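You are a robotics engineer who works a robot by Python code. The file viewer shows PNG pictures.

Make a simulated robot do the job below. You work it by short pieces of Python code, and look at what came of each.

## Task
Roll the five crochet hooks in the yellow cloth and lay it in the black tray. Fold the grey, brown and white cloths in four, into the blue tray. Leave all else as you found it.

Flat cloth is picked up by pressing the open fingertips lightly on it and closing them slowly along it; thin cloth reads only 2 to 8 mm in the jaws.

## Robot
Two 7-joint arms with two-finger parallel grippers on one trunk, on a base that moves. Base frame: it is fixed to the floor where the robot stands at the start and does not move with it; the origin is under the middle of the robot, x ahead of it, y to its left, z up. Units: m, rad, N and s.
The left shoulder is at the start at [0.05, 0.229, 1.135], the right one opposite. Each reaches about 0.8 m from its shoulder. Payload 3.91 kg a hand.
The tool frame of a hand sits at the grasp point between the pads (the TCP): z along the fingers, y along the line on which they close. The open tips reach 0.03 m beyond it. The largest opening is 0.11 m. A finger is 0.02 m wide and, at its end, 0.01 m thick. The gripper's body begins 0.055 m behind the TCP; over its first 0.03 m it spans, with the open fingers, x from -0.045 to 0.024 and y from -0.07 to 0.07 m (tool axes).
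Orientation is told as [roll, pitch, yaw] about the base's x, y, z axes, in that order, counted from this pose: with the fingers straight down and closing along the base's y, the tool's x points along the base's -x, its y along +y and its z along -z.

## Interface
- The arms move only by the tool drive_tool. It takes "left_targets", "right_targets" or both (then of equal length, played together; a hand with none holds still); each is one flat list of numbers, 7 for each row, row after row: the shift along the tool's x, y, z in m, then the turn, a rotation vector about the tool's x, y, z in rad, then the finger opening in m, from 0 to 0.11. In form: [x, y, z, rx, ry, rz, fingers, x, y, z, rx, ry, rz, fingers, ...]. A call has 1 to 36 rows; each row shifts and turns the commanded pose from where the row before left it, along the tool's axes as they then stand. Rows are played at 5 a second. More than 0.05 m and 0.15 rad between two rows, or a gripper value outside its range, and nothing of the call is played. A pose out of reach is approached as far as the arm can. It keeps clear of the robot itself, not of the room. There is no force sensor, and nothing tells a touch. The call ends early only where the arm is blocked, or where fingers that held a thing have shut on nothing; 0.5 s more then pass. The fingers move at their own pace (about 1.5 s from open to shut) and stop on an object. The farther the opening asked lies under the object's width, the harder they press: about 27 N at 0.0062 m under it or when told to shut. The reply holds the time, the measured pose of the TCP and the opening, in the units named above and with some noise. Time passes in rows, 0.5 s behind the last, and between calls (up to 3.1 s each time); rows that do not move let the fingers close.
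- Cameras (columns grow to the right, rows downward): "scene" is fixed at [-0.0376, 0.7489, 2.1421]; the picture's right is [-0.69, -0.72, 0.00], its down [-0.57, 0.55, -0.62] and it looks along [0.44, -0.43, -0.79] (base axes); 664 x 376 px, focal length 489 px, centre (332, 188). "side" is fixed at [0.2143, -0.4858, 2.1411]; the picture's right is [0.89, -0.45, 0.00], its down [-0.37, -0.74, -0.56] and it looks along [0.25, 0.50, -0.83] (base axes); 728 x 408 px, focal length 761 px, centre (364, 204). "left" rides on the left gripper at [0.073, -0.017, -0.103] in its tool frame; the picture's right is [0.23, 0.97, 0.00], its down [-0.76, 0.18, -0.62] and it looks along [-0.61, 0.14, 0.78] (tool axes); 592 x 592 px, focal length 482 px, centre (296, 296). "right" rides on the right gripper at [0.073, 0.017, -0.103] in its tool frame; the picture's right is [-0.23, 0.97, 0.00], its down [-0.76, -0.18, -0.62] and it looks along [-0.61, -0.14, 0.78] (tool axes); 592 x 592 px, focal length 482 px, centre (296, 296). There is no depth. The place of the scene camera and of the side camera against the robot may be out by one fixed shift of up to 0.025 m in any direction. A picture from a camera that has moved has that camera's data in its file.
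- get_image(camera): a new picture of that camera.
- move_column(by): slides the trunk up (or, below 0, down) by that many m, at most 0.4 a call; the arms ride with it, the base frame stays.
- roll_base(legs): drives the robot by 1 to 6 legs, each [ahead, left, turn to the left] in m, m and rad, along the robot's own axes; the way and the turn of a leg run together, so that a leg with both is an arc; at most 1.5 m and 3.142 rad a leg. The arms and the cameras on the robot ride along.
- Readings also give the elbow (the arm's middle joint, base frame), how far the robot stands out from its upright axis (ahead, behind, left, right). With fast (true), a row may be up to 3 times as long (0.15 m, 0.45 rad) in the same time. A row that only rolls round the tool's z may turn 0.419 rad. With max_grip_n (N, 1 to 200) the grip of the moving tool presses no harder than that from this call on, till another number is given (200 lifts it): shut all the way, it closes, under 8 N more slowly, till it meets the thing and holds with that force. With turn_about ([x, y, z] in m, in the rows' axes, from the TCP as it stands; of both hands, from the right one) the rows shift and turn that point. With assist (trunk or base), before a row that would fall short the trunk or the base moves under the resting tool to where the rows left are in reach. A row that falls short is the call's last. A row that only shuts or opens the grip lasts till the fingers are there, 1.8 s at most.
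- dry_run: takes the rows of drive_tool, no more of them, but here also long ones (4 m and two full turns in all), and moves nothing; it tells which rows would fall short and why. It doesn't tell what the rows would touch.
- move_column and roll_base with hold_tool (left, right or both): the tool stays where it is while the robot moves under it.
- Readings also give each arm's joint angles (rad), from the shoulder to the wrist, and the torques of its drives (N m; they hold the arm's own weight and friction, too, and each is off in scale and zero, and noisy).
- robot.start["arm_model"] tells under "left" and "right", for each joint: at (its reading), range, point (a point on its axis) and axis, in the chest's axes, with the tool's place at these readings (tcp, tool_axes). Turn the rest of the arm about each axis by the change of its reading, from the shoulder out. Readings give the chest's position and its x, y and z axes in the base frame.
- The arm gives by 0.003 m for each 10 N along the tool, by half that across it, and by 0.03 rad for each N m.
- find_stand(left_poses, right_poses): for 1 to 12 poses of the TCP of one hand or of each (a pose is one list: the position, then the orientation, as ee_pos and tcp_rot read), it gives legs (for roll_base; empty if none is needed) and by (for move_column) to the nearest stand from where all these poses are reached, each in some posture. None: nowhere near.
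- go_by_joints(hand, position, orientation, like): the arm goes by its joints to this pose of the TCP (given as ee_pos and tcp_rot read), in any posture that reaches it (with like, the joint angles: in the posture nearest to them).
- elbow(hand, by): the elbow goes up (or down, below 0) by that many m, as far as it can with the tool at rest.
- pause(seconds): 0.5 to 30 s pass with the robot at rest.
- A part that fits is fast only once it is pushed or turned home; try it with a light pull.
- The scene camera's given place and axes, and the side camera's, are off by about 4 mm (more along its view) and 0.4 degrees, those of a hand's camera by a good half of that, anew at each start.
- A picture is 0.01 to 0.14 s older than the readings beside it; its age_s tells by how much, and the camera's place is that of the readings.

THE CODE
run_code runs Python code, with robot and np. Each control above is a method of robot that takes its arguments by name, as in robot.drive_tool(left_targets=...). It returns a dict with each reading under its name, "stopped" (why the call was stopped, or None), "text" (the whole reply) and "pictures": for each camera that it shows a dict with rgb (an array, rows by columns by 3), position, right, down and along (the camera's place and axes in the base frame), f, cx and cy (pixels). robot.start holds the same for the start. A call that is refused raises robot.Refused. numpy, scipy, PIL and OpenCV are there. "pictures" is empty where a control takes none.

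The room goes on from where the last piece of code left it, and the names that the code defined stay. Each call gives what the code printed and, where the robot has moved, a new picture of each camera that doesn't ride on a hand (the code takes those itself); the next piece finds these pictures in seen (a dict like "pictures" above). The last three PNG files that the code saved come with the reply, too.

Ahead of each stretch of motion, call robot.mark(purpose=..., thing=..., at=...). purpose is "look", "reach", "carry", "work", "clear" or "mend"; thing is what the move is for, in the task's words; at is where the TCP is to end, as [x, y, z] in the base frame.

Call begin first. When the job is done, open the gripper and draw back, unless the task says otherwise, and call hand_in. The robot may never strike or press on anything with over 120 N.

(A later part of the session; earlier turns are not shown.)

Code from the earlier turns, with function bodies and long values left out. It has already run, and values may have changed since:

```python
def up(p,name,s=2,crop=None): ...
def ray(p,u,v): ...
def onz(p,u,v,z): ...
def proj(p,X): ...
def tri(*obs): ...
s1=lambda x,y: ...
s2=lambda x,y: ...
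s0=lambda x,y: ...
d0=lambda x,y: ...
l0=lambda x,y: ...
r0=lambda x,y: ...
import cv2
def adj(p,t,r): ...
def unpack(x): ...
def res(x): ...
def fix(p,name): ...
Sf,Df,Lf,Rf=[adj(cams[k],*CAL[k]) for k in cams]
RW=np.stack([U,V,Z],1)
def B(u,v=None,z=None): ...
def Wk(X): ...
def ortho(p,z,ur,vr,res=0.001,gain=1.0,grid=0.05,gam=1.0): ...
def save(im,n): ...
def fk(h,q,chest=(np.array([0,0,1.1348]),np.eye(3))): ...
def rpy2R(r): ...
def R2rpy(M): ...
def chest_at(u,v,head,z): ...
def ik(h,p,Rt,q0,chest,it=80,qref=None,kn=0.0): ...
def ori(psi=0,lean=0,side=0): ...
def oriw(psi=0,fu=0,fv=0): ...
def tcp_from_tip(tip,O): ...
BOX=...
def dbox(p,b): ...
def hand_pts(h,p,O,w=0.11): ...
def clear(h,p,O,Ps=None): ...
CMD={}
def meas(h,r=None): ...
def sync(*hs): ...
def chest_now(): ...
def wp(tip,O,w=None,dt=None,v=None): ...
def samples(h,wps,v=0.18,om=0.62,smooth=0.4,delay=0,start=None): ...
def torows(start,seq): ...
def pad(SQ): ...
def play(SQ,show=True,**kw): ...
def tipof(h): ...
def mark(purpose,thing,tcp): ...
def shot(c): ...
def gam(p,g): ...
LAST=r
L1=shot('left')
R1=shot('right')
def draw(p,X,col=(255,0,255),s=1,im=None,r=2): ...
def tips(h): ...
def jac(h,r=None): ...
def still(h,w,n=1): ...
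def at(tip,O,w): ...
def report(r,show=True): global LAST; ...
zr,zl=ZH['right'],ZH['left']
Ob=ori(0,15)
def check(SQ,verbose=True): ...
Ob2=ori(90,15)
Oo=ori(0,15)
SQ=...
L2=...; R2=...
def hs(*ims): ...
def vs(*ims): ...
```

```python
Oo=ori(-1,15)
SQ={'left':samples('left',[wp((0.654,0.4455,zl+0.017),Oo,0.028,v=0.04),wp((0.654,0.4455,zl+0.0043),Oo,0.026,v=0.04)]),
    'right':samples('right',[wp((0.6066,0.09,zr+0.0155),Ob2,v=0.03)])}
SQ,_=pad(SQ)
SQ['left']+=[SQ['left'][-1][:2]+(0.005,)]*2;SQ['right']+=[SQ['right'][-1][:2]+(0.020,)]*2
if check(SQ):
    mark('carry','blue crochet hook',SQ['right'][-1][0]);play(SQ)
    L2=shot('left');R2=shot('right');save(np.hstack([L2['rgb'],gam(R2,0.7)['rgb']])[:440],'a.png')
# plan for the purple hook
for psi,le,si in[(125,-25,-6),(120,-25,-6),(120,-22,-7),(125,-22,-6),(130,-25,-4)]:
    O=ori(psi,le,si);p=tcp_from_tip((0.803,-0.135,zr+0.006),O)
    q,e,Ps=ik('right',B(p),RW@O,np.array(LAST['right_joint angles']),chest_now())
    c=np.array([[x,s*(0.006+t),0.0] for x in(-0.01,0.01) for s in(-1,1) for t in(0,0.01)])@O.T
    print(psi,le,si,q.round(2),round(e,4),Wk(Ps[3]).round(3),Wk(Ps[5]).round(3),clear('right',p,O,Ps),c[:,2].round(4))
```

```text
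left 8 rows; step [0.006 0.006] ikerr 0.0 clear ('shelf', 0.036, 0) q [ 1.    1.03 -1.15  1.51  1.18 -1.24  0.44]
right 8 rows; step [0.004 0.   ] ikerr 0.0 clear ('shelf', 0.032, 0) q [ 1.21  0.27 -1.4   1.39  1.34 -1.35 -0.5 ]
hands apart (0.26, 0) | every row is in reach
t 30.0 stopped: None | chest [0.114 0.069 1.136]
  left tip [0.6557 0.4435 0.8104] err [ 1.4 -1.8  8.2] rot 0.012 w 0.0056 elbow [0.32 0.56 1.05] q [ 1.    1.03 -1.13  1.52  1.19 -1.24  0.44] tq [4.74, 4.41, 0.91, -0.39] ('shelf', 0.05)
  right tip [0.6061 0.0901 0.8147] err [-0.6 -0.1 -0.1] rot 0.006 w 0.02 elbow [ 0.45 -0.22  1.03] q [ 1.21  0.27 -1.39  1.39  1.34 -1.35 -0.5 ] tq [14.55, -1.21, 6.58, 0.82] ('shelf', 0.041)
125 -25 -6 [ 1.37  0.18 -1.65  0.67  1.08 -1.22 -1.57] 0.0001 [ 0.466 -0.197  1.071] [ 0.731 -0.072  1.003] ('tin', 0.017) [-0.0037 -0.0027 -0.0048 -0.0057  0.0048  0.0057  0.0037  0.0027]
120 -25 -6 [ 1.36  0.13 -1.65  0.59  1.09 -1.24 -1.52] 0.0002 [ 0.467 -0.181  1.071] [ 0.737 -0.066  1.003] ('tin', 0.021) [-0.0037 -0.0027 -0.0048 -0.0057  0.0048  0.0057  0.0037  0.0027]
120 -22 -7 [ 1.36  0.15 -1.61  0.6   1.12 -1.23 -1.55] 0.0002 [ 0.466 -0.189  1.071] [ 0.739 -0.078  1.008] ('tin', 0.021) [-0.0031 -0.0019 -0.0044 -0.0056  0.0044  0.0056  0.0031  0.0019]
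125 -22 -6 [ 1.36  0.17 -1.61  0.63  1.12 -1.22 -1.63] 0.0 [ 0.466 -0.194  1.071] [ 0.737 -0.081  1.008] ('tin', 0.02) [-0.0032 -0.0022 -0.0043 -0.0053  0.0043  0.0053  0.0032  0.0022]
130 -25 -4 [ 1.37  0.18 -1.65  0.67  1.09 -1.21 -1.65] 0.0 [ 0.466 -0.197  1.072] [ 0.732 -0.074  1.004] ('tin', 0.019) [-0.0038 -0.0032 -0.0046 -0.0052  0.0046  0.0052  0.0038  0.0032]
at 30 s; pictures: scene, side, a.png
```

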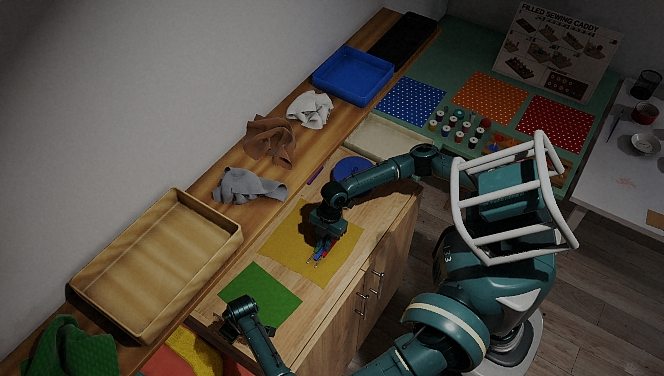

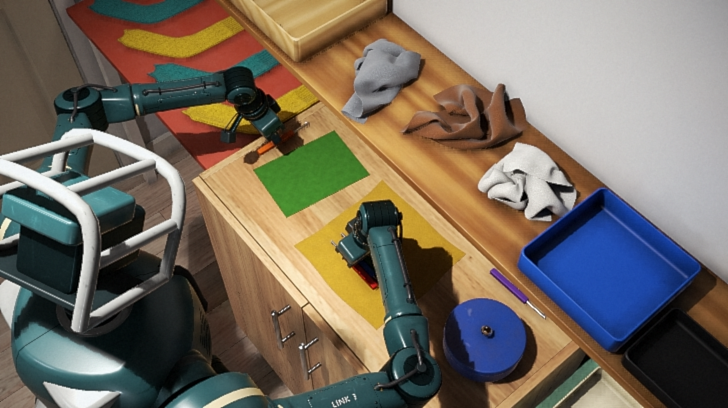

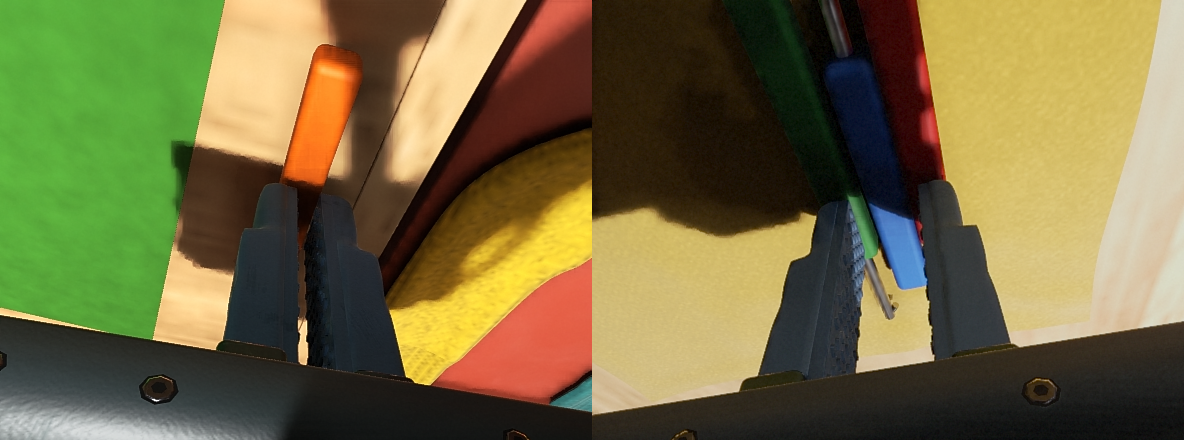

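```python
print(LAST['text'])
for p,O,w in SQ['left']: print((p+0.03*O[:,2]).round(4),round(w,4))
save(hs(ortho(L2,0.809,(0.57,0.75),(0.36,0.52),0.0003,grid=0.01),cv2.resize(L2['rgb'][20:320,170:440],None,fx=2.5,fy=2.5,interpolation=cv2.INTER_CUBIC)),'b.png')
```

```text
time: 30.0
left_ee_pos: [0.5363, 0.5734, 0.8393]
left_tcp_rot: [-0.007, -0.272, 0.201]
left_width: 0.0056
left_joint angles: [1.004, 1.033, -1.133, 1.517, 1.189, -1.244, 0.438]
left_joint torques: [4.74, 4.41, 0.91, -0.39, -0.17, -0.61, 0.05]
left_elbow: [0.1909, 0.6111, 1.049]
right_ee_pos: [0.5739, 0.2113, 0.8436]
right_tcp_rot: [-0.002, -0.267, 1.791]
right_width: 0.02
right_joint angles: [1.208, 0.269, -1.393, 1.391, 1.339, -1.346, -0.501]
right_joint torques: [14.55, -1.21, 6.58, 0.82, 0.23, 0.07, 0.1]
right_elbow: [0.488, -0.121, 1.0311]
left joints allow a turn about the tool's z of: [3.491, -2.618]
right joints allow a turn about the tool's z of: [4.189, -2.443]
trunk travel left (down, up): [-0.356, 0.147]
robot x, y, heading: [0.093, 0.0915, 0.215]
stands out: [0.56, 0.3, 0.55, 0.36]
chest position: [0.0969, 0.0917, 1.1357]
chest axes: [[0.9769, 0.2139, 0.0012], [-0.2139, 0.9769, 0.001], [-0.001, -0.0013, 1.0]]
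[0.6583 0.4416 0.8234] 0.034
[0.6565 0.4433 0.8197] 0.0309
[0.6547 0.4449 0.8142] 0.028
[0.654  0.4455 0.8083] 0.027
[0.654  0.4455 0.8038] 0.026
[0.654  0.4455 0.8021] 0.026
[0.654  0.4455 0.8021] 0.005
[0.654  0.4455 0.8021] 0.005
at 30 s; pictures: b.png
```

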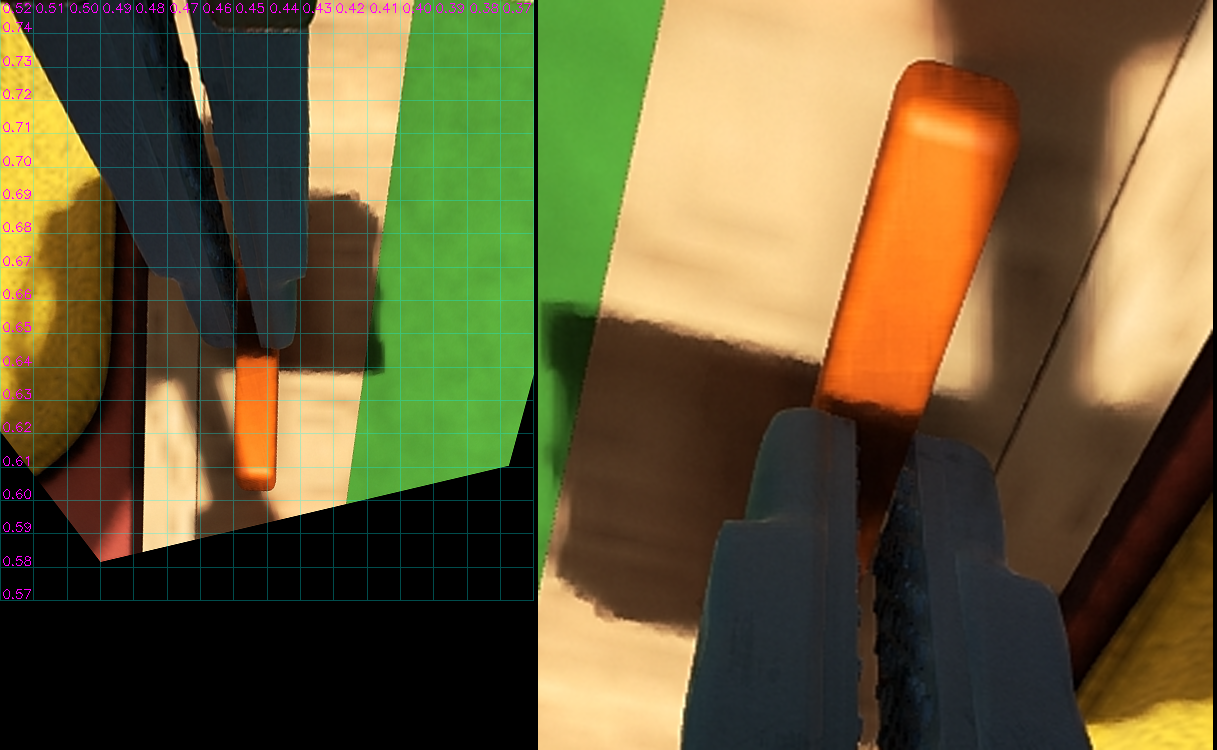

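```python
Oo=ori(-1,10)
SQ={'left':[at((0.654,0.4455,zl+0.017),ori(-1,13),0.0056),at((0.654,0.4465,zl+0.018),ori(-1,11),0.036),at((0.654,0.4465,zl+0.018),Oo,0.036),at((0.654,0.4465,zl+0.016),Oo,0.036),at((0.654,0.4465,zl+0.009),Oo,0.036),at((0.654,0.4465,zl+0.004),Oo,0.036),at((0.654,0.4465,zl+0.002),Oo,0.036)]}
if check(SQ):
    mark('mend','orange crochet hook',SQ['left'][-1][0]);play(SQ)
    L3=shot('left');save(hs(L3['rgb'],ortho(L3,0.807,(0.57,0.75),(0.36,0.52),0.0003,grid=0.01)),'a.png')
```

```text
left 7 rows; step [0.013 0.035] ikerr 0.0001 clear ('shelf', 0.031, 2) q [ 1.03  0.97 -1.15  1.41  1.22 -1.33  0.38]
hands apart (0.264, 0) | every row is in reach
t 31.8 stopped: None | chest [0.115 0.069 1.136]
  left tip [0.6545 0.4467 0.7995] err [ 0.3  0.2 -0.3] rot 0.005 w 0.0355 elbow [0.33 0.55 1.05] q [ 1.05  0.98 -1.18  1.42  1.23 -1.31  0.39] tq [11.35, 4.05, 6.24, 1.38] ('shelf', 0.046)
  right tip [0.6067 0.0901 0.8147] err [0. 0. 0.] rot 0.004 w 0.02 elbow [ 0.45 -0.22  1.03] q [ 1.22  0.27 -1.42  1.39  1.36 -1.33 -0.5 ] tq [13.73, -1.37, 6.81, 0.7] ('shelf', 0.04)
at 32 s; pictures: scene, side, a.png
```

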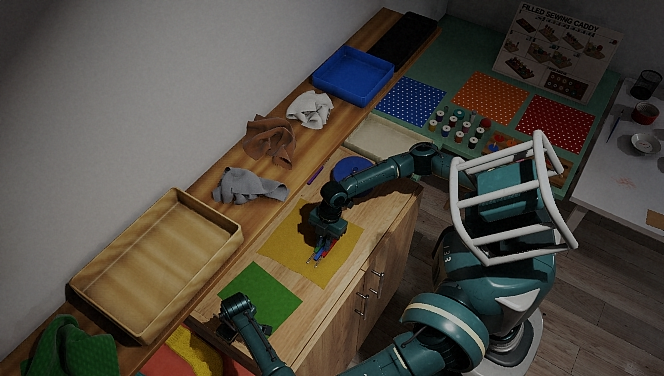

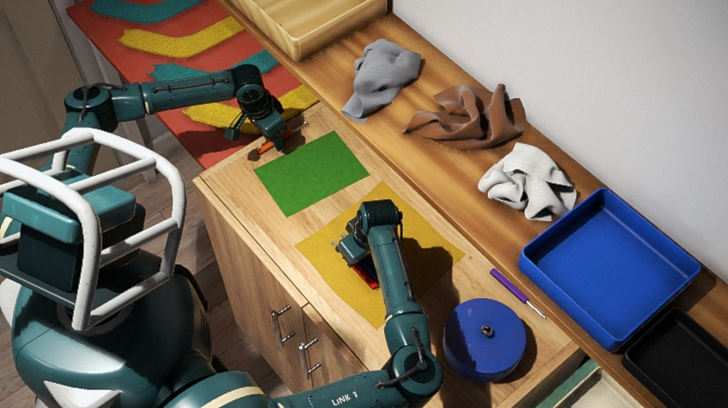

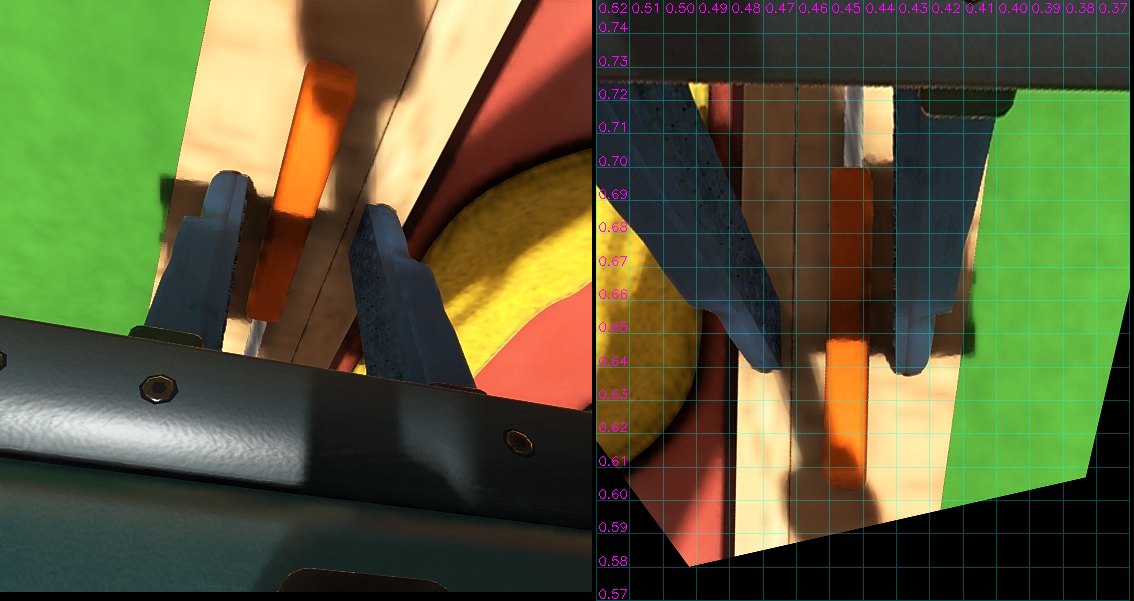

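```python
_old_torows=torows
def quant(start,seq):
    w=start[2];out=[]
    for i,(p,O,w2) in enumerate(seq):
        if abs(w2-w)>=0.0035: w=w2
        out.append((p,O,w))
    return out
_samples=samples
def samples(h,wps,**k): return quant(k.get('start') or CMD[h],_samples(h,wps,**k))
SQ={'left':[at((0.654,0.444,zl+0.002),Oo,0.024),at((0.654,0.4428,zl+0.002),Oo,0.005),at((0.654,0.4428,zl+0.002),Oo,0.005)]}
mark('mend','orange crochet hook',SQ['left'][-1][0]);play(SQ)
Op=ori(122,-24,-6);Oo2=ori(-90,10)
SQ={'left':samples('left',[wp((0.652,0.442,zl+0.026),Oo,v=0.06),wp((0.615,0.27,zl+0.033),ori(-50,10)),wp((0.600,0.088,zl+0.032),Oo2)],delay=0.2),
    'right':samples('right',[wp((0.6066,0.09,zr+0.032),Ob2,v=0.06),wp((0.70,-0.01,zr+0.04),oriw(100,22,-3),0.05),wp((0.802,-0.128,zr+0.03),Op,0.05,v=0.11)])}
print(check(SQ))
```

```text
t 32.5 stopped: None | chest [0.115 0.069 1.136]
  left tip [0.6542 0.4426 0.7998] err [ 0.  -0.2 -0. ] rot 0.005 w 0.0122 elbow [0.33 0.54 1.05] q [ 1.05  0.98 -1.18  1.43  1.23 -1.31  0.4 ] tq [12.19, 3.61, 5.94, 1.83] ('shelf', 0.046)
  right tip [0.6065 0.0901 0.8145] err [-0.1  0.  -0.2] rot 0.004 w 0.02 elbow [ 0.45 -0.22  1.03] q [ 1.22  0.27 -1.42  1.39  1.36 -1.33 -0.5 ] tq [14.21, -1.55, 6.36, 0.87] ('shelf', 0.04)
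left 18 rows; step [0.031 0.12 ] ikerr 0.0001 clear ('shelf', 0.027, 4) q [ 1.21  0.35 -1.35  1.49  1.31 -1.48 -0.47]
right 18 rows; step [0.027 0.121] ikerr 0.0001 clear ('shelf', 0.01, 13) q [ 1.42  0.17 -1.67  0.68  1.14 -1.27 -1.53]
hands apart (0.107, 17) | every row is in reach
True
at 33 s; pictures: scene, side
```

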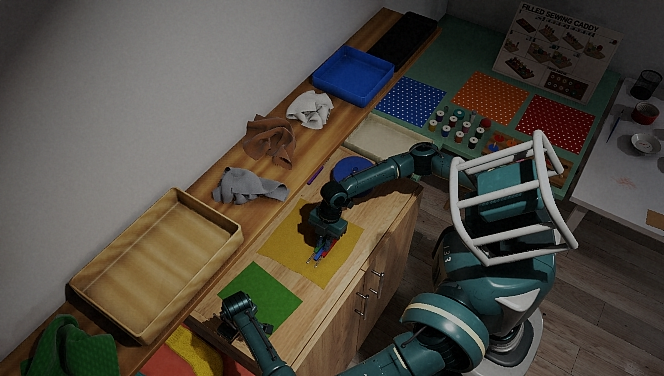

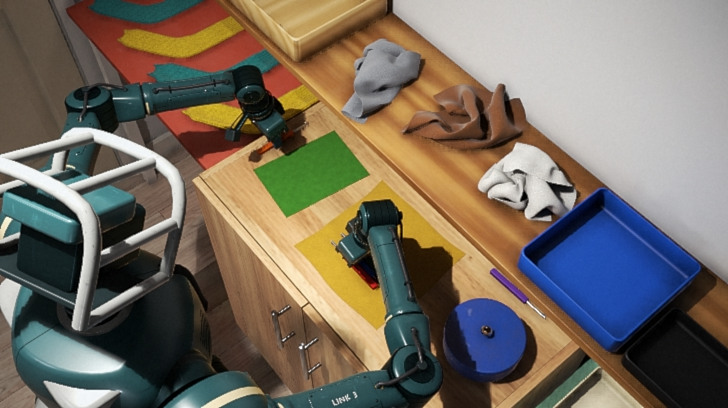

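```python
SQ={'left':samples('left',[wp((0.652,0.442,zl+0.026),Oo,v=0.06),wp((0.615,0.27,zl+0.033),ori(-50,10)),wp((0.600,0.088,zl+0.032),Oo2)],delay=0.2),
    'right':samples('right',[wp((0.6066,0.09,zr+0.032),Ob2,v=0.06),wp((0.70,-0.01,zr+0.03),oriw(103,24,-6),0.05),wp((0.802,-0.128,zr+0.024),Op,0.05,v=0.11)])}
if check(SQ):
    mark('carry','orange crochet hook',SQ['left'][-1][0]);play(SQ)
    L2=shot('left');R2=shot('right');save(hs(L2['rgb'],gam(R2,0.7)['rgb'])[:440],'a.png')
    save(hs(ortho(L2,0.811,(0.52,0.70),(-0.0,0.2),0.0003,grid=0.01),ortho(R2,0.808,(0.72,0.9),(-0.26,-0.06),0.0003,grid=0.01,gam=0.7)),'b.png')
```

```text
left 18 rows; step [0.031 0.12 ] ikerr 0.0001 clear ('shelf', 0.027, 4) q [ 1.21  0.35 -1.35  1.49  1.31 -1.48 -0.47]
right 18 rows; step [0.023 0.118] ikerr 0.0001 clear ('shelf', 0.015, 14) q [ 1.41  0.16 -1.68  0.67  1.14 -1.26 -1.53]
hands apart (0.105, 17) | every row is in reach
t 36.6 stopped: None | chest [0.115 0.069 1.136]
  left tip [0.6004 0.0882 0.8297] err [ 0.3  0.2 -0.1] rot 0.003 w 0.0122 elbow [0.45 0.38 1.03] q [ 1.21  0.35 -1.35  1.49  1.3  -1.48 -0.48] tq [13.89, -0.21, 6.36, 1.83] ('shelf', 0.029)
  right tip [ 0.8013 -0.1277  0.8227] err [-0.7  0.2 -0.5] rot 0.006 w 0.0504 elbow [ 0.47 -0.19  1.08] q [ 1.4   0.17 -1.63  0.68  1.1  -1.27 -1.53] tq [17.17, -0.67, 4.03, -0.6] ('shelf', 0.017)
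at 37 s; pictures: scene, side, a.png, b.png
```

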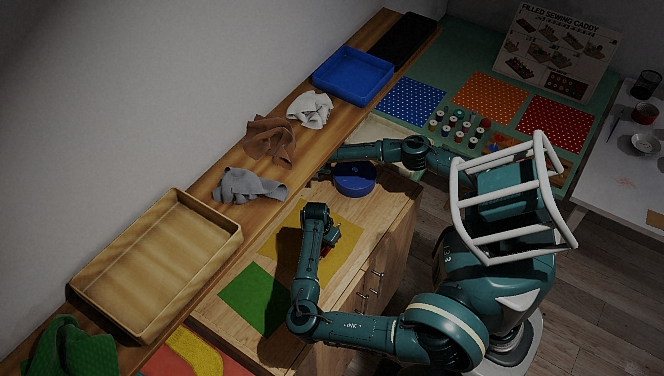

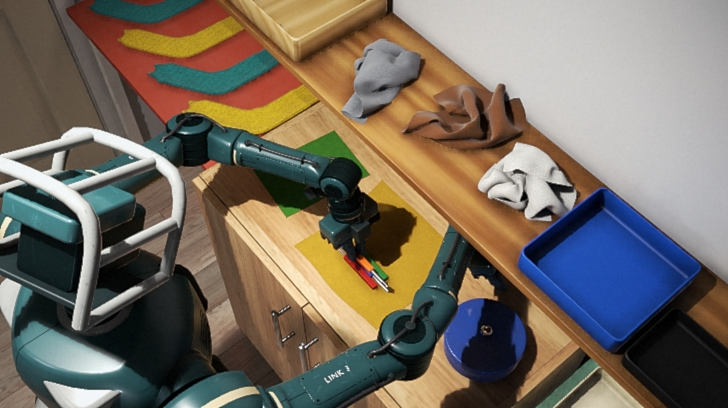

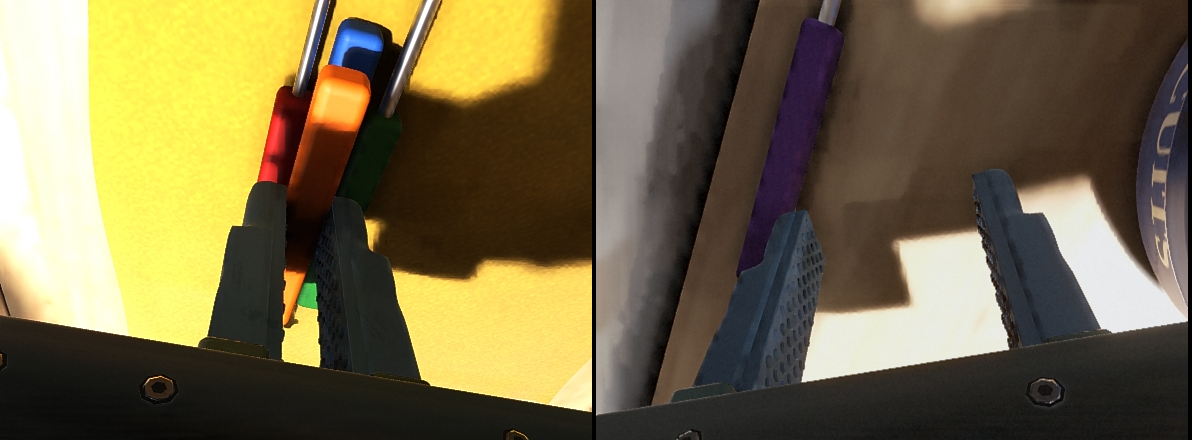

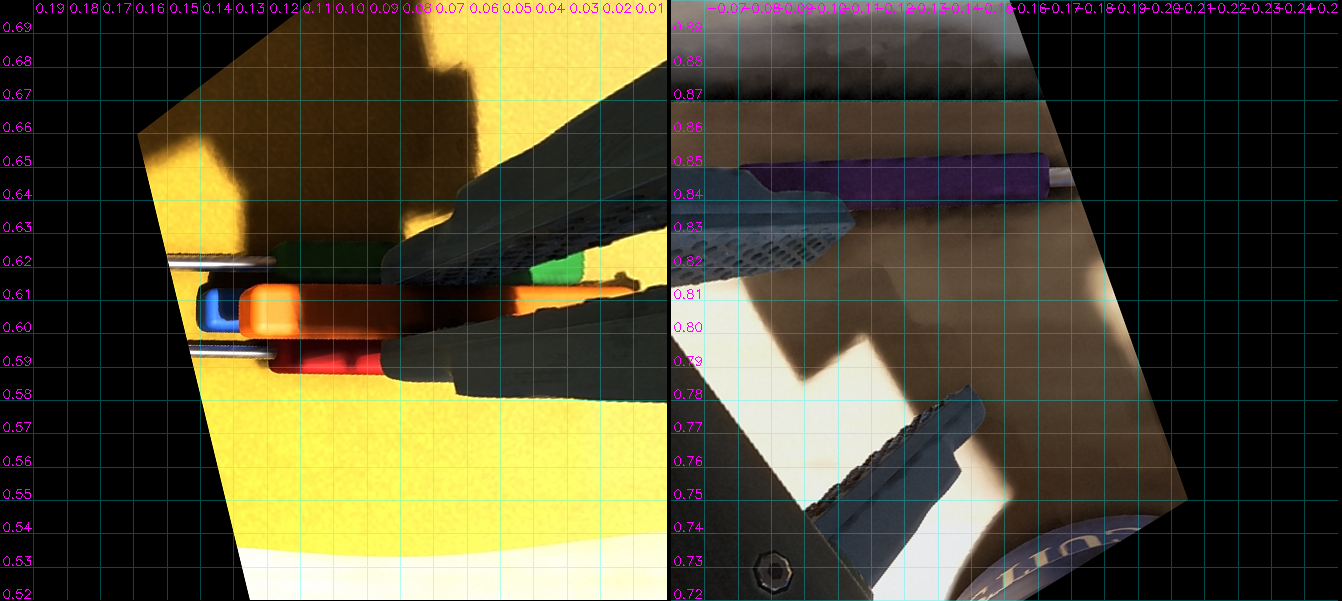

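```python
S1=shot('scene');D1=shot('side');R3=shot('right')
def crop(p,box,s,g=1.0):
    im=gam(p,g)['rgb'][box[1]:box[3],box[0]:box[2]];return cv2.resize(im,None,fx=s,fy=s,interpolation=cv2.INTER_CUBIC)
save(hs(crop(D1,(420,210,600,390),4,0.6),crop(Df,(420,210,600,390),4,0.6)),'a.png')
save(hs(crop(S1,(280,120,400,230),6,0.5),crop(Sf,(280,120,400,230),6,0.5)),'b.png')
save(hs(gam(R3,0.6)['rgb'],ortho(R3,0.80,(0.68,0.95),(-0.3,-0.0),0.0005,grid=0.02,gam=0.7)),'c.png')
print(Wk(R3['position']),Wk(R3['along']),meas('right'))
```

```text
[ 0.78296326 -0.15613261  0.9724    ] [ 0.0572036   0.32573773 -0.9437    ] (array([ 0.79217976, -0.11915063,  0.85      ]), array([[ 0.48891993, -0.81766156,  0.30395209],
       [-0.77260379, -0.56766799, -0.28431749],
       [ 0.40501936, -0.09582604, -0.90927262]]))
at 37 s; pictures: a.png, b.png, c.png
```

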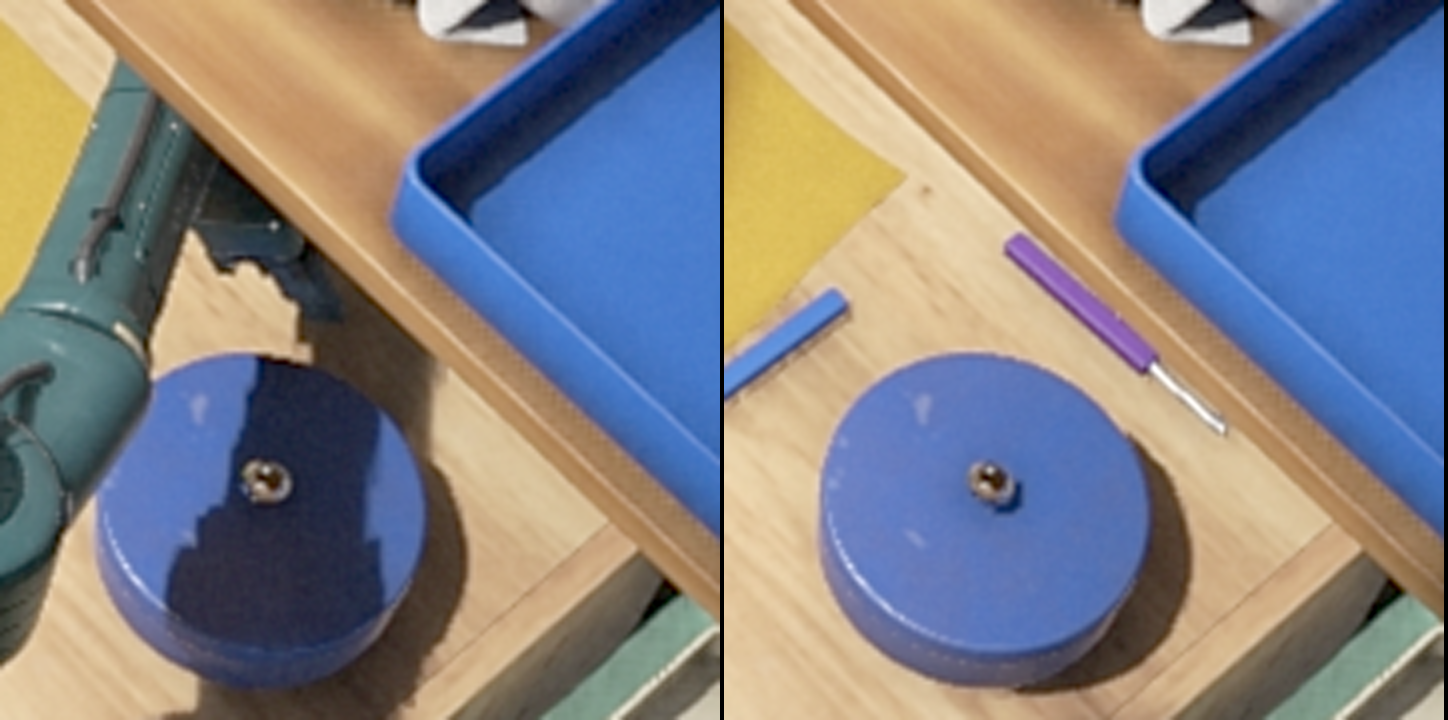

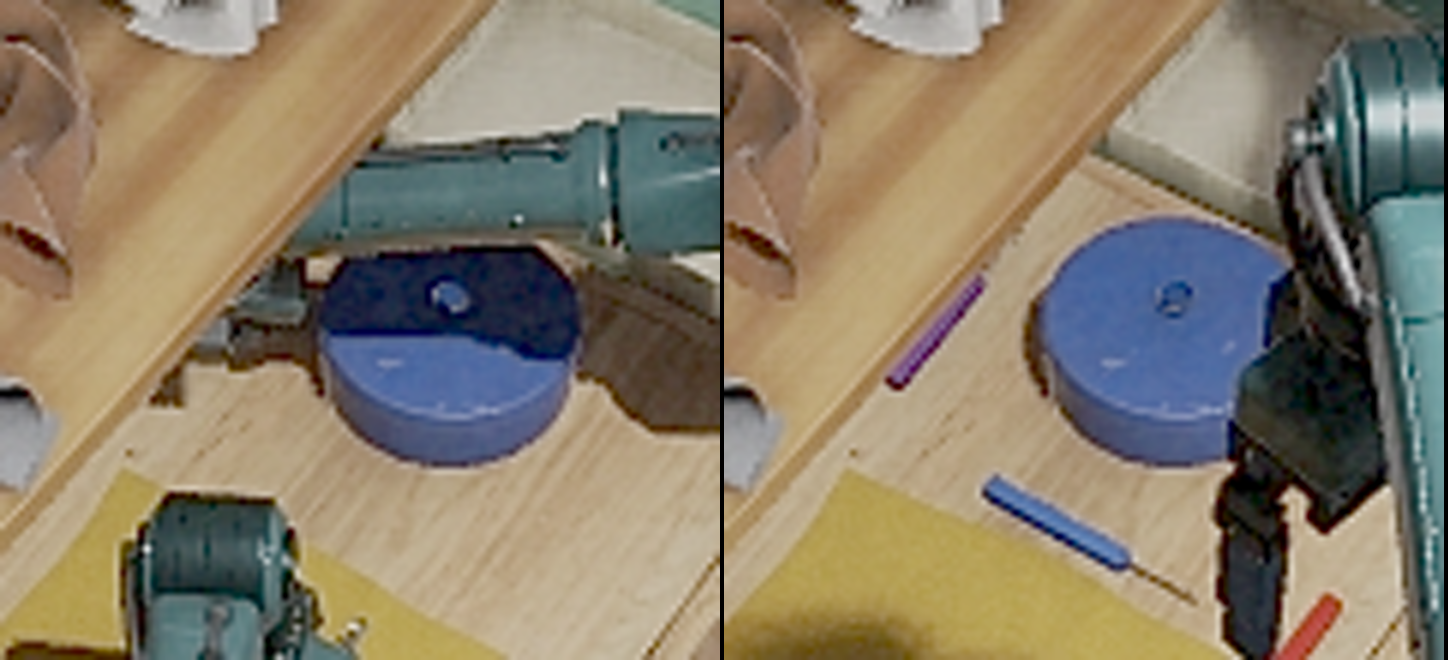

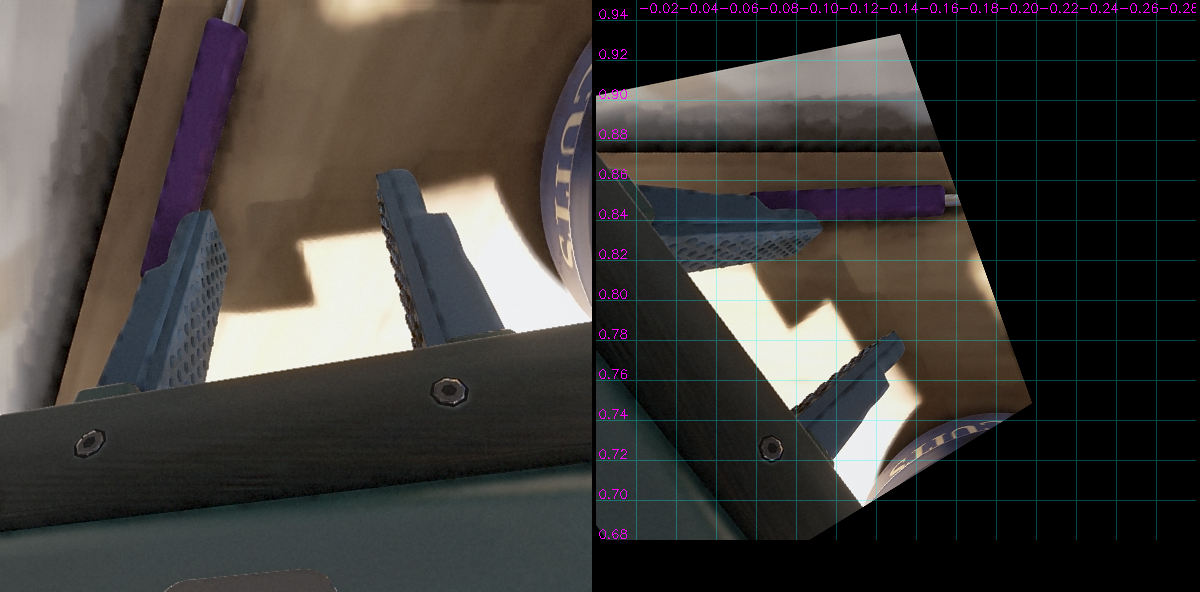

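```python
def hit_v(p,x,y,v):
    o,d=ray(p,x,y);o=Wk(o);d=Wk(d);return (o+d*(v-o[1])/d[1]).round(3)
print([hit_v(R1,470,150,v) for v in(0.12,0.17,0.22)],[hit_v(L1,80,150,v) for v in(0.02,-0.03,-0.08)])
print('handle',tri((L1,105,289),(R1,446,157))[0]@RW)
L2=shot('left')
save(hs(crop(L2,(200,0,480,340),2.5,0.7),crop(D1,(320,220,420,320),7,0.7)),'a.png')
save(hs(gam(L1,0.6)['rgb'][:400,:300],gam(R1,0.6)['rgb'][:400,292:]),'b.png')
```

```text
[array([0.348, 0.12 , 0.562]), array([0.32 , 0.17 , 0.456]), array([0.291, 0.22 , 0.35 ])] [array([0.287, 0.02 , 0.442]), array([ 0.251, -0.03 ,  0.341]), array([ 0.214, -0.08 ,  0.24 ])]
handle [0.41501849 0.03558306 0.7454    ]
at 37 s; pictures: a.png, b.png
```

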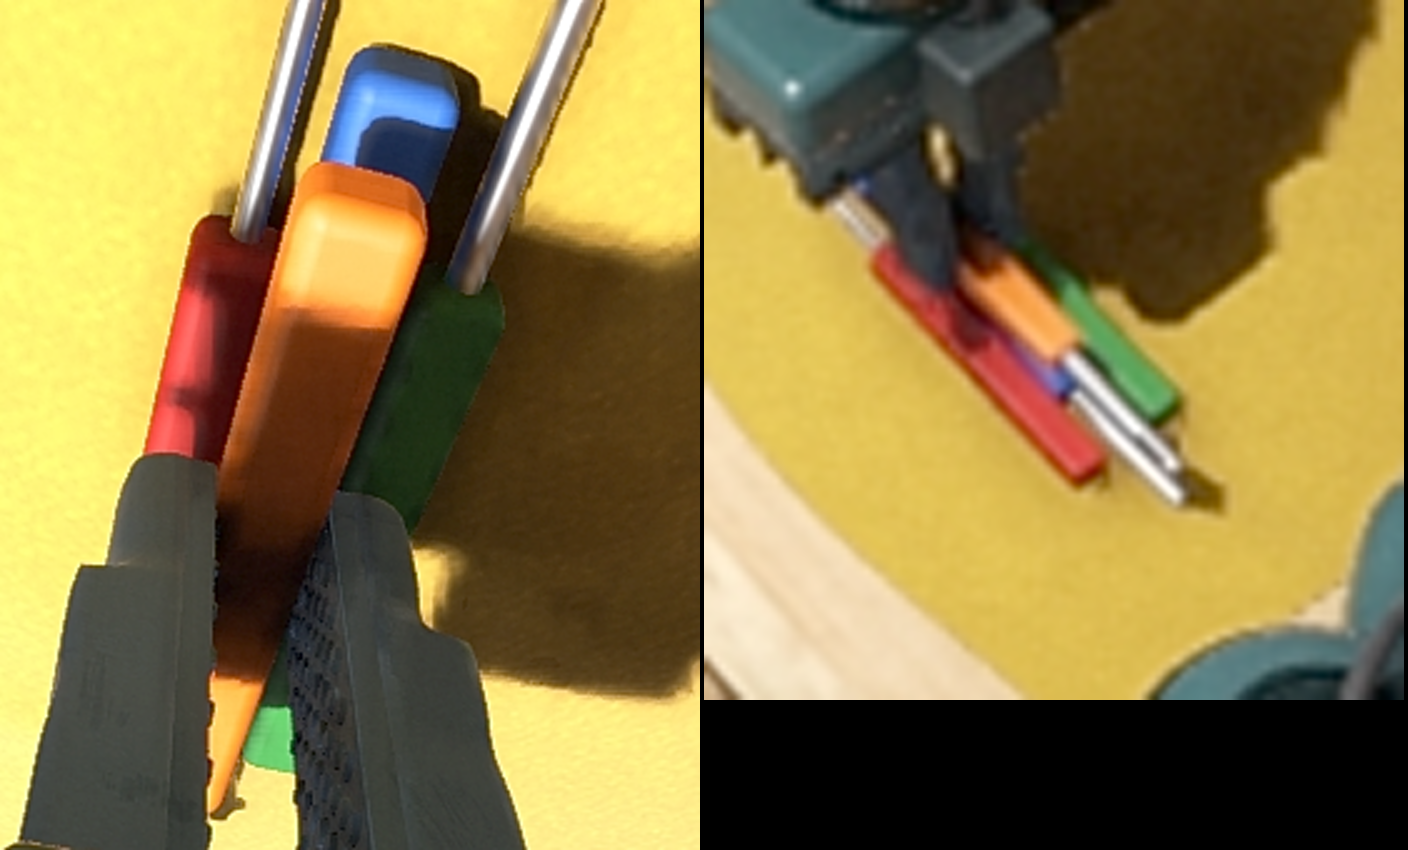

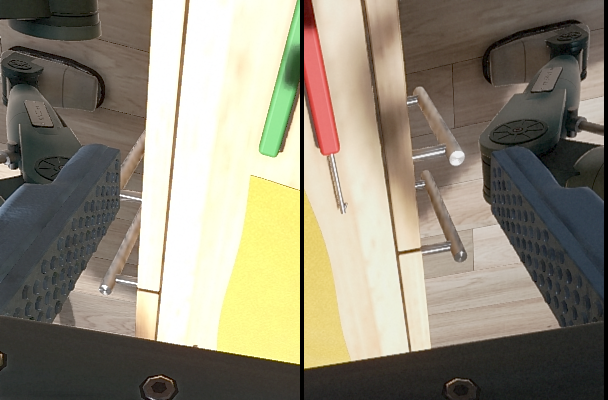

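```python
SQ={'left':samples('left',[wp((0.5985,0.086,zl+0.0165),Oo2,v=0.035)])}
if check(SQ):
    mark('carry','orange crochet hook',SQ['left'][-1][0]);play(SQ)
    L2=shot('left');save(crop(L2,(150,0,480,380),2,0.7),'a.png')
```

```text
left 5 rows; step [0.005 0.   ] ikerr 0.0 clear ('shelf', 0.03, 0) q [ 1.18  0.34 -1.36  1.48  1.28 -1.45 -0.48]
hands apart (0.106, 0) | every row is in reach
t 37.8 stopped: None | chest [0.115 0.069 1.136]
  left tip [0.5991 0.0862 0.814 ] err [ 0.5  0.2 -0.3] rot 0.003 w 0.0122 elbow [0.44 0.38 1.03] q [ 1.18  0.34 -1.36  1.48  1.28 -1.45 -0.48] tq [13.66, -0.84, 5.89, 2.32] ('shelf', 0.042)
  right tip [ 0.8013 -0.1278  0.8227] err [-0.8  0.1 -0.5] rot 0.006 w 0.0504 elbow [ 0.47 -0.19  1.08] q [ 1.4   0.17 -1.63  0.68  1.1  -1.27 -1.53] tq [17.39, -1.11, 3.93, -0.82] ('shelf', 0.017)
at 38 s; pictures: scene, side, a.png
```

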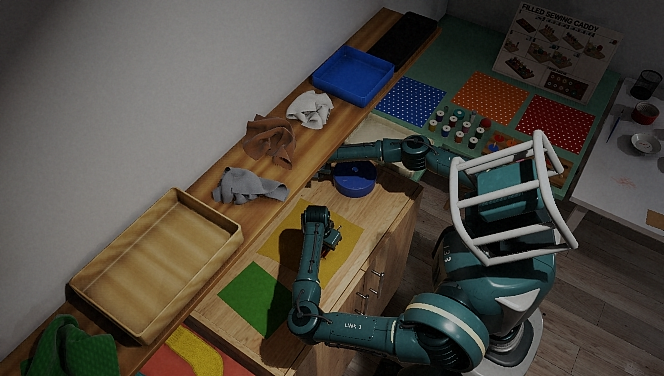

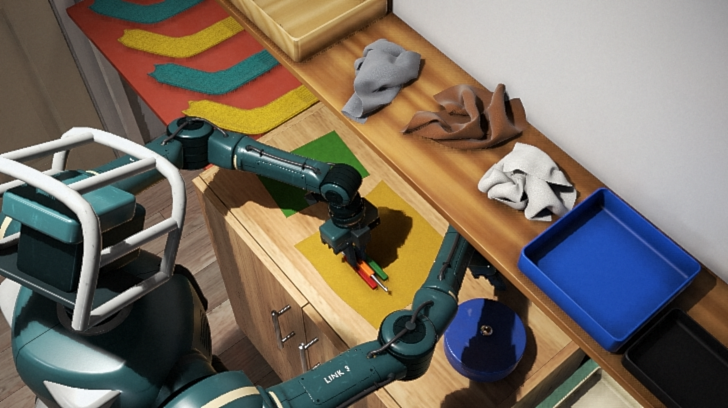

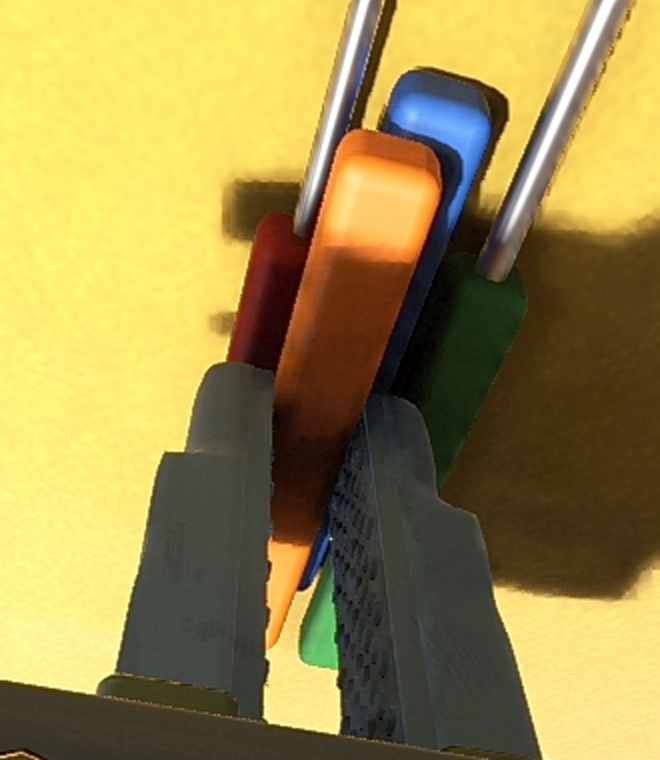

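```python
SQ={'left':still('left',0.021,2)}
SQ['left']+=samples('left',[wp((0.5985,0.087,zl+0.04),Oo2,0.021,v=0.06),wp((0.555,0.33,zl+0.05),ori(-90,0),0.036)],start=SQ['left'][-1])
if check(SQ):
    mark('clear','orange crochet hook',SQ['left'][-1][0]);play(SQ)
    mark('reach','purple crochet hook',(0.82,-0.135,0.85))
    r=robot.roll_base(legs=[[0.04,0,0]],hold_tool='both');report(r);sync()
    R2=shot('right');D1=shot('side')
    save(hs(gam(R2,0.6)['rgb'],ortho(R2,0.808,(0.72,0.9),(-0.24,-0.04),0.0003,grid=0.01,gam=0.7),crop(D1,(320,220,420,320),6,0.7)),'a.png')
```

```text
left 13 rows; step [0.035 0.025] ikerr 0.0002 clear ('shelf', 0.028, 4) q [ 1.2   0.98 -1.32  1.86  1.36 -1.57 -0.71]
hands apart (0.106, 3) | every row is in reach
t 41.1 stopped: None | chest [0.116 0.069 1.136]
  left tip [0.5558 0.3298 0.8474] err [ 0.9 -0.1 -0.4] rot 0.004 w 0.0341 elbow [0.34 0.54 1.07] q [ 1.19  0.98 -1.31  1.86  1.36 -1.58 -0.71] tq [11.13, 2.72, 5.98, 1.48] ('shelf', 0.055)
  right tip [ 0.8014 -0.1279  0.8226] err [-0.7  0.  -0.6] rot 0.006 w 0.0504 elbow [ 0.47 -0.19  1.08] q [ 1.4   0.17 -1.63  0.68  1.1  -1.27 -1.53] tq [17.41, -1.1, 4.11, -0.82] ('shelf', 0.017)
t 42.7 stopped: None | chest [0.154 0.069 1.136]
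  left tip [0.5542 0.3303 0.8475] err [-0.7  0.3 -0.3] rot 0.005 w 0.0341 elbow [0.36 0.56 1.07] q [ 1.16  1.06 -1.31  2.02  1.35 -1.57 -0.64] tq [9.82, 1.97, 5.69, 1.02] ('shelf', 0.056)
  right tip [ 0.8006 -0.1276  0.823 ] err [-1.4  0.3 -0.2] rot 0.004 w 0.0504 elbow [ 0.5  -0.24  1.09] q [ 1.42  0.33 -1.68  1.03  1.09 -1.33 -1.34] tq [16.27, -1.22, 5.75, -1.1] ('shelf', 0.011)
at 43 s; pictures: scene, side, a.png
```

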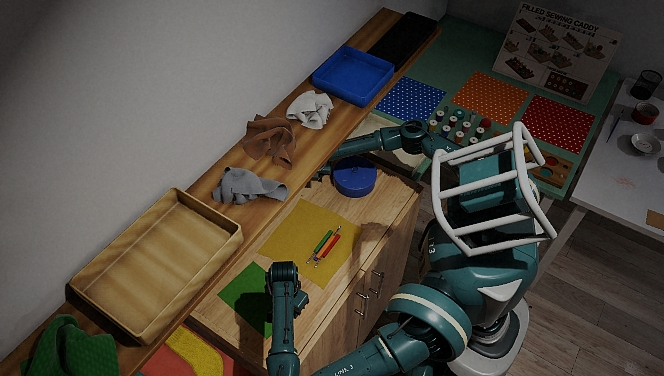

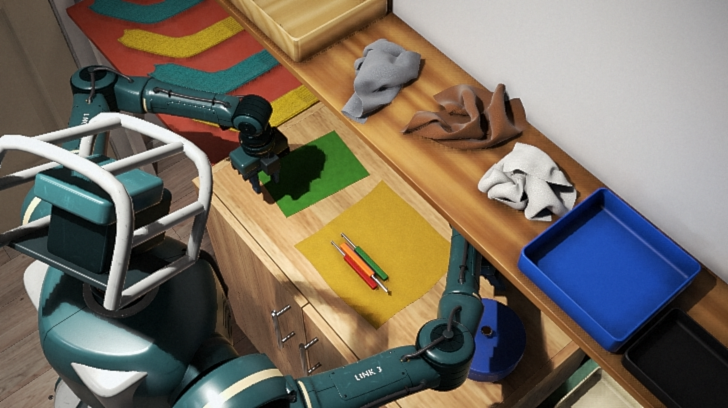

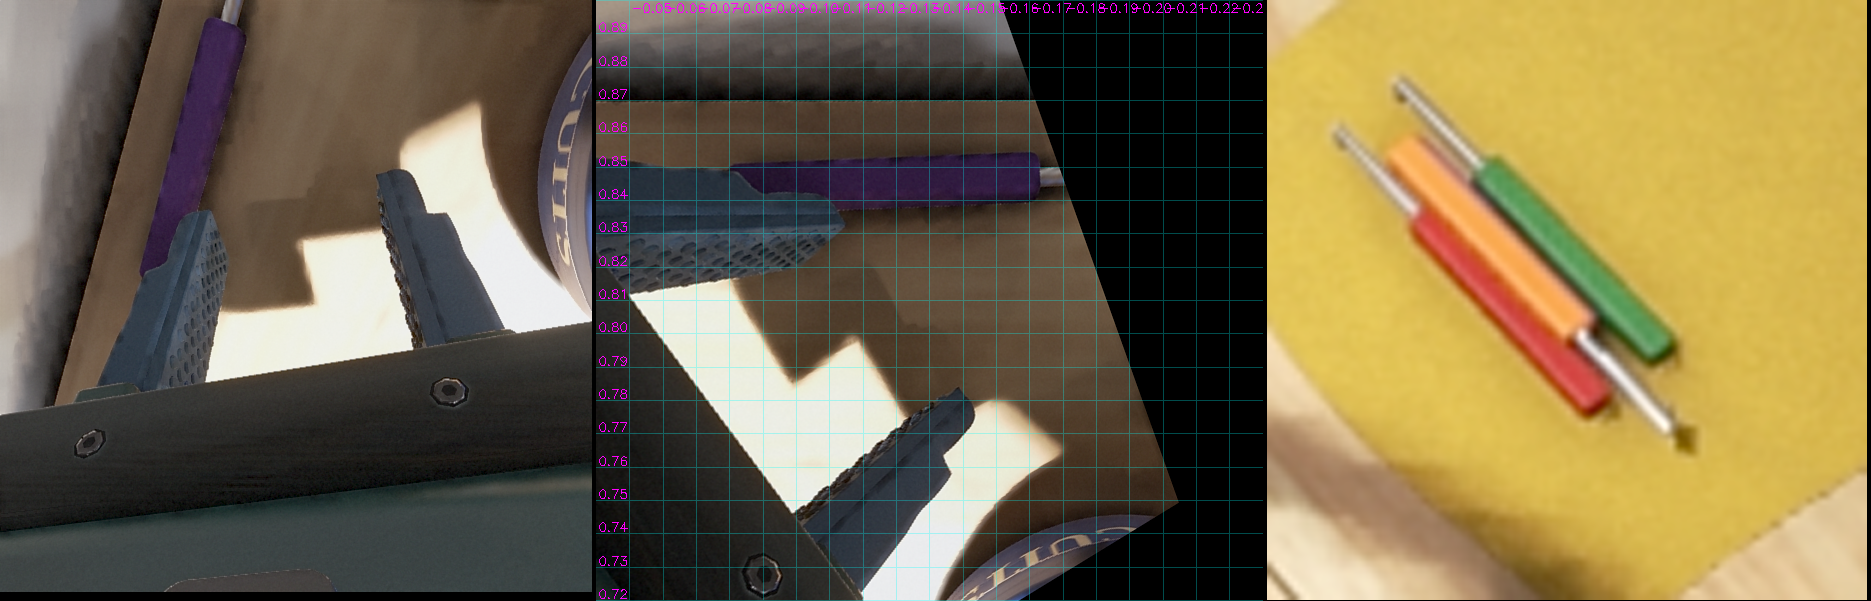

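```python
BOX['wall']=((0.891,-2,0),(1.2,2,3))
def bycorner(c,O,w): return np.asarray(c)-O@np.array([-0.01,-w/2,0])
Oa=ori(130,-28,0)
SQ={'right':samples('right',[wp(bycorner((0.860,-0.118,zr+0.019),Oa,0.08),Oa,0.08,dt=1.0),wp(bycorner((0.860,-0.118,zr+0.0012),Oa,0.08),Oa,0.08,v=0.035)],smooth=0.3)}
if check(SQ):
    mark('reach','purple crochet hook',SQ['right'][-1][0]);play(SQ)
    R2=shot('right')
    save(hs(gam(R2,0.6)['rgb'],ortho(R2,0.808,(0.72,0.9),(-0.24,-0.04),0.0003,grid=0.01,gam=0.7)),'a.png')
```

```text
right 10 rows; step [0.007 0.026] ikerr 0.0002 clear ('shelf', 0.008, 2) q [ 1.38  0.18 -1.72  0.68  1.09 -1.26 -1.61]
hands apart (0.32, 0) | every row is in reach
t 44.9 stopped: None | chest [0.154 0.069 1.136]
  left tip [0.5546 0.3301 0.8475] err [ 0.5 -0.2  0. ] rot 0.0 w 0.0341 elbow [0.36 0.56 1.07] q [ 1.16  1.06 -1.31  2.02  1.35 -1.57 -0.64] tq [9.63, 2.64, 5.76, 1.42] ('shelf', 0.056)
  right tip [ 0.8352 -0.151   0.8054] err [ 0.1 -0.5  0.2] rot 0.005 w 0.0778 elbow [ 0.51 -0.2   1.07] q [ 1.38  0.18 -1.71  0.69  1.07 -1.26 -1.61] tq [17.08, -1.04, 4.32, -1.0] ('wall', 0.015)
at 45 s; pictures: scene, side, a.png
```

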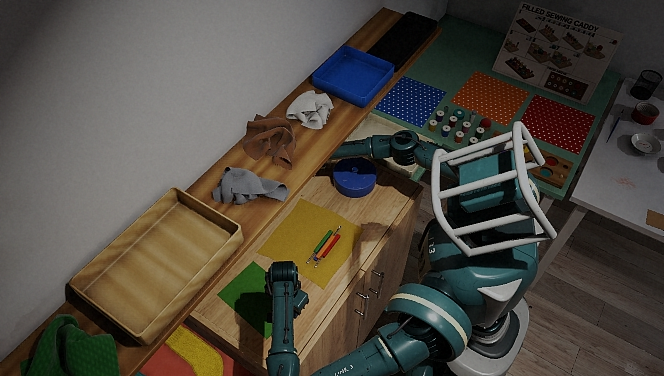

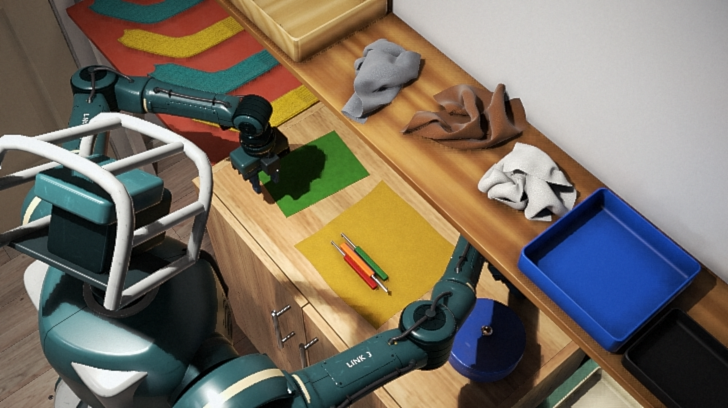

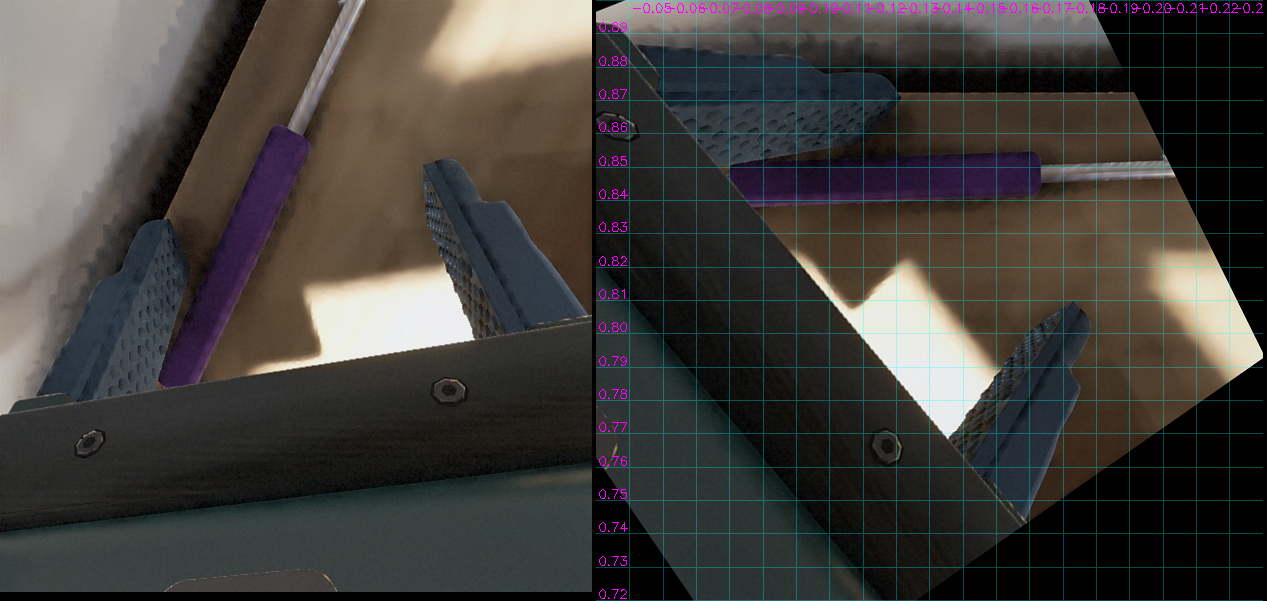

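```python
Oc=ori(115,-22,0)
SQ={'right':samples('right',[wp(bycorner((0.855,-0.125,zr+0.001),Oa,0.072),Oa,0.072,dt=0.4),wp(bycorner((0.806,-0.124,zr+0.001),Oc,0.04),Oc,0.04,dt=1.3)],smooth=0.3)}
if check(SQ):
    mark('reach','purple crochet hook',SQ['right'][-1][0]);play(SQ)
    R2=shot('right')
    save(hs(gam(R2,0.6)['rgb'],ortho(R2,0.808,(0.72,0.9),(-0.24,-0.04),0.0003,grid=0.01,gam=0.7)),'a.png')
```

```text
right 10 rows; step [0.006 0.043] ikerr 0.0002 clear ('wall', 0.015, 0) q [ 1.38  0.23 -1.66  0.81  1.14 -1.42 -1.34]
hands apart (0.327, 9) | every row is in reach
t 47.2 stopped: None | chest [0.154 0.069 1.136]
  left tip [0.5545 0.3301 0.8475] err [ 0.4 -0.2  0. ] rot 0.0 w 0.0341 elbow [0.36 0.56 1.07] q [ 1.16  1.06 -1.31  2.02  1.35 -1.57 -0.64] tq [9.75, 2.49, 5.8, 1.32] ('shelf', 0.056)
  right tip [ 0.7918 -0.1404  0.8045] err [-0.1  0.4  0.5] rot 0.006 w 0.041 elbow [ 0.5  -0.21  1.08] q [ 1.37  0.24 -1.64  0.82  1.13 -1.43 -1.35] tq [16.53, -0.45, 4.7, -0.81] ('shelf', 0.019)
at 47 s; pictures: scene, side, a.png
```

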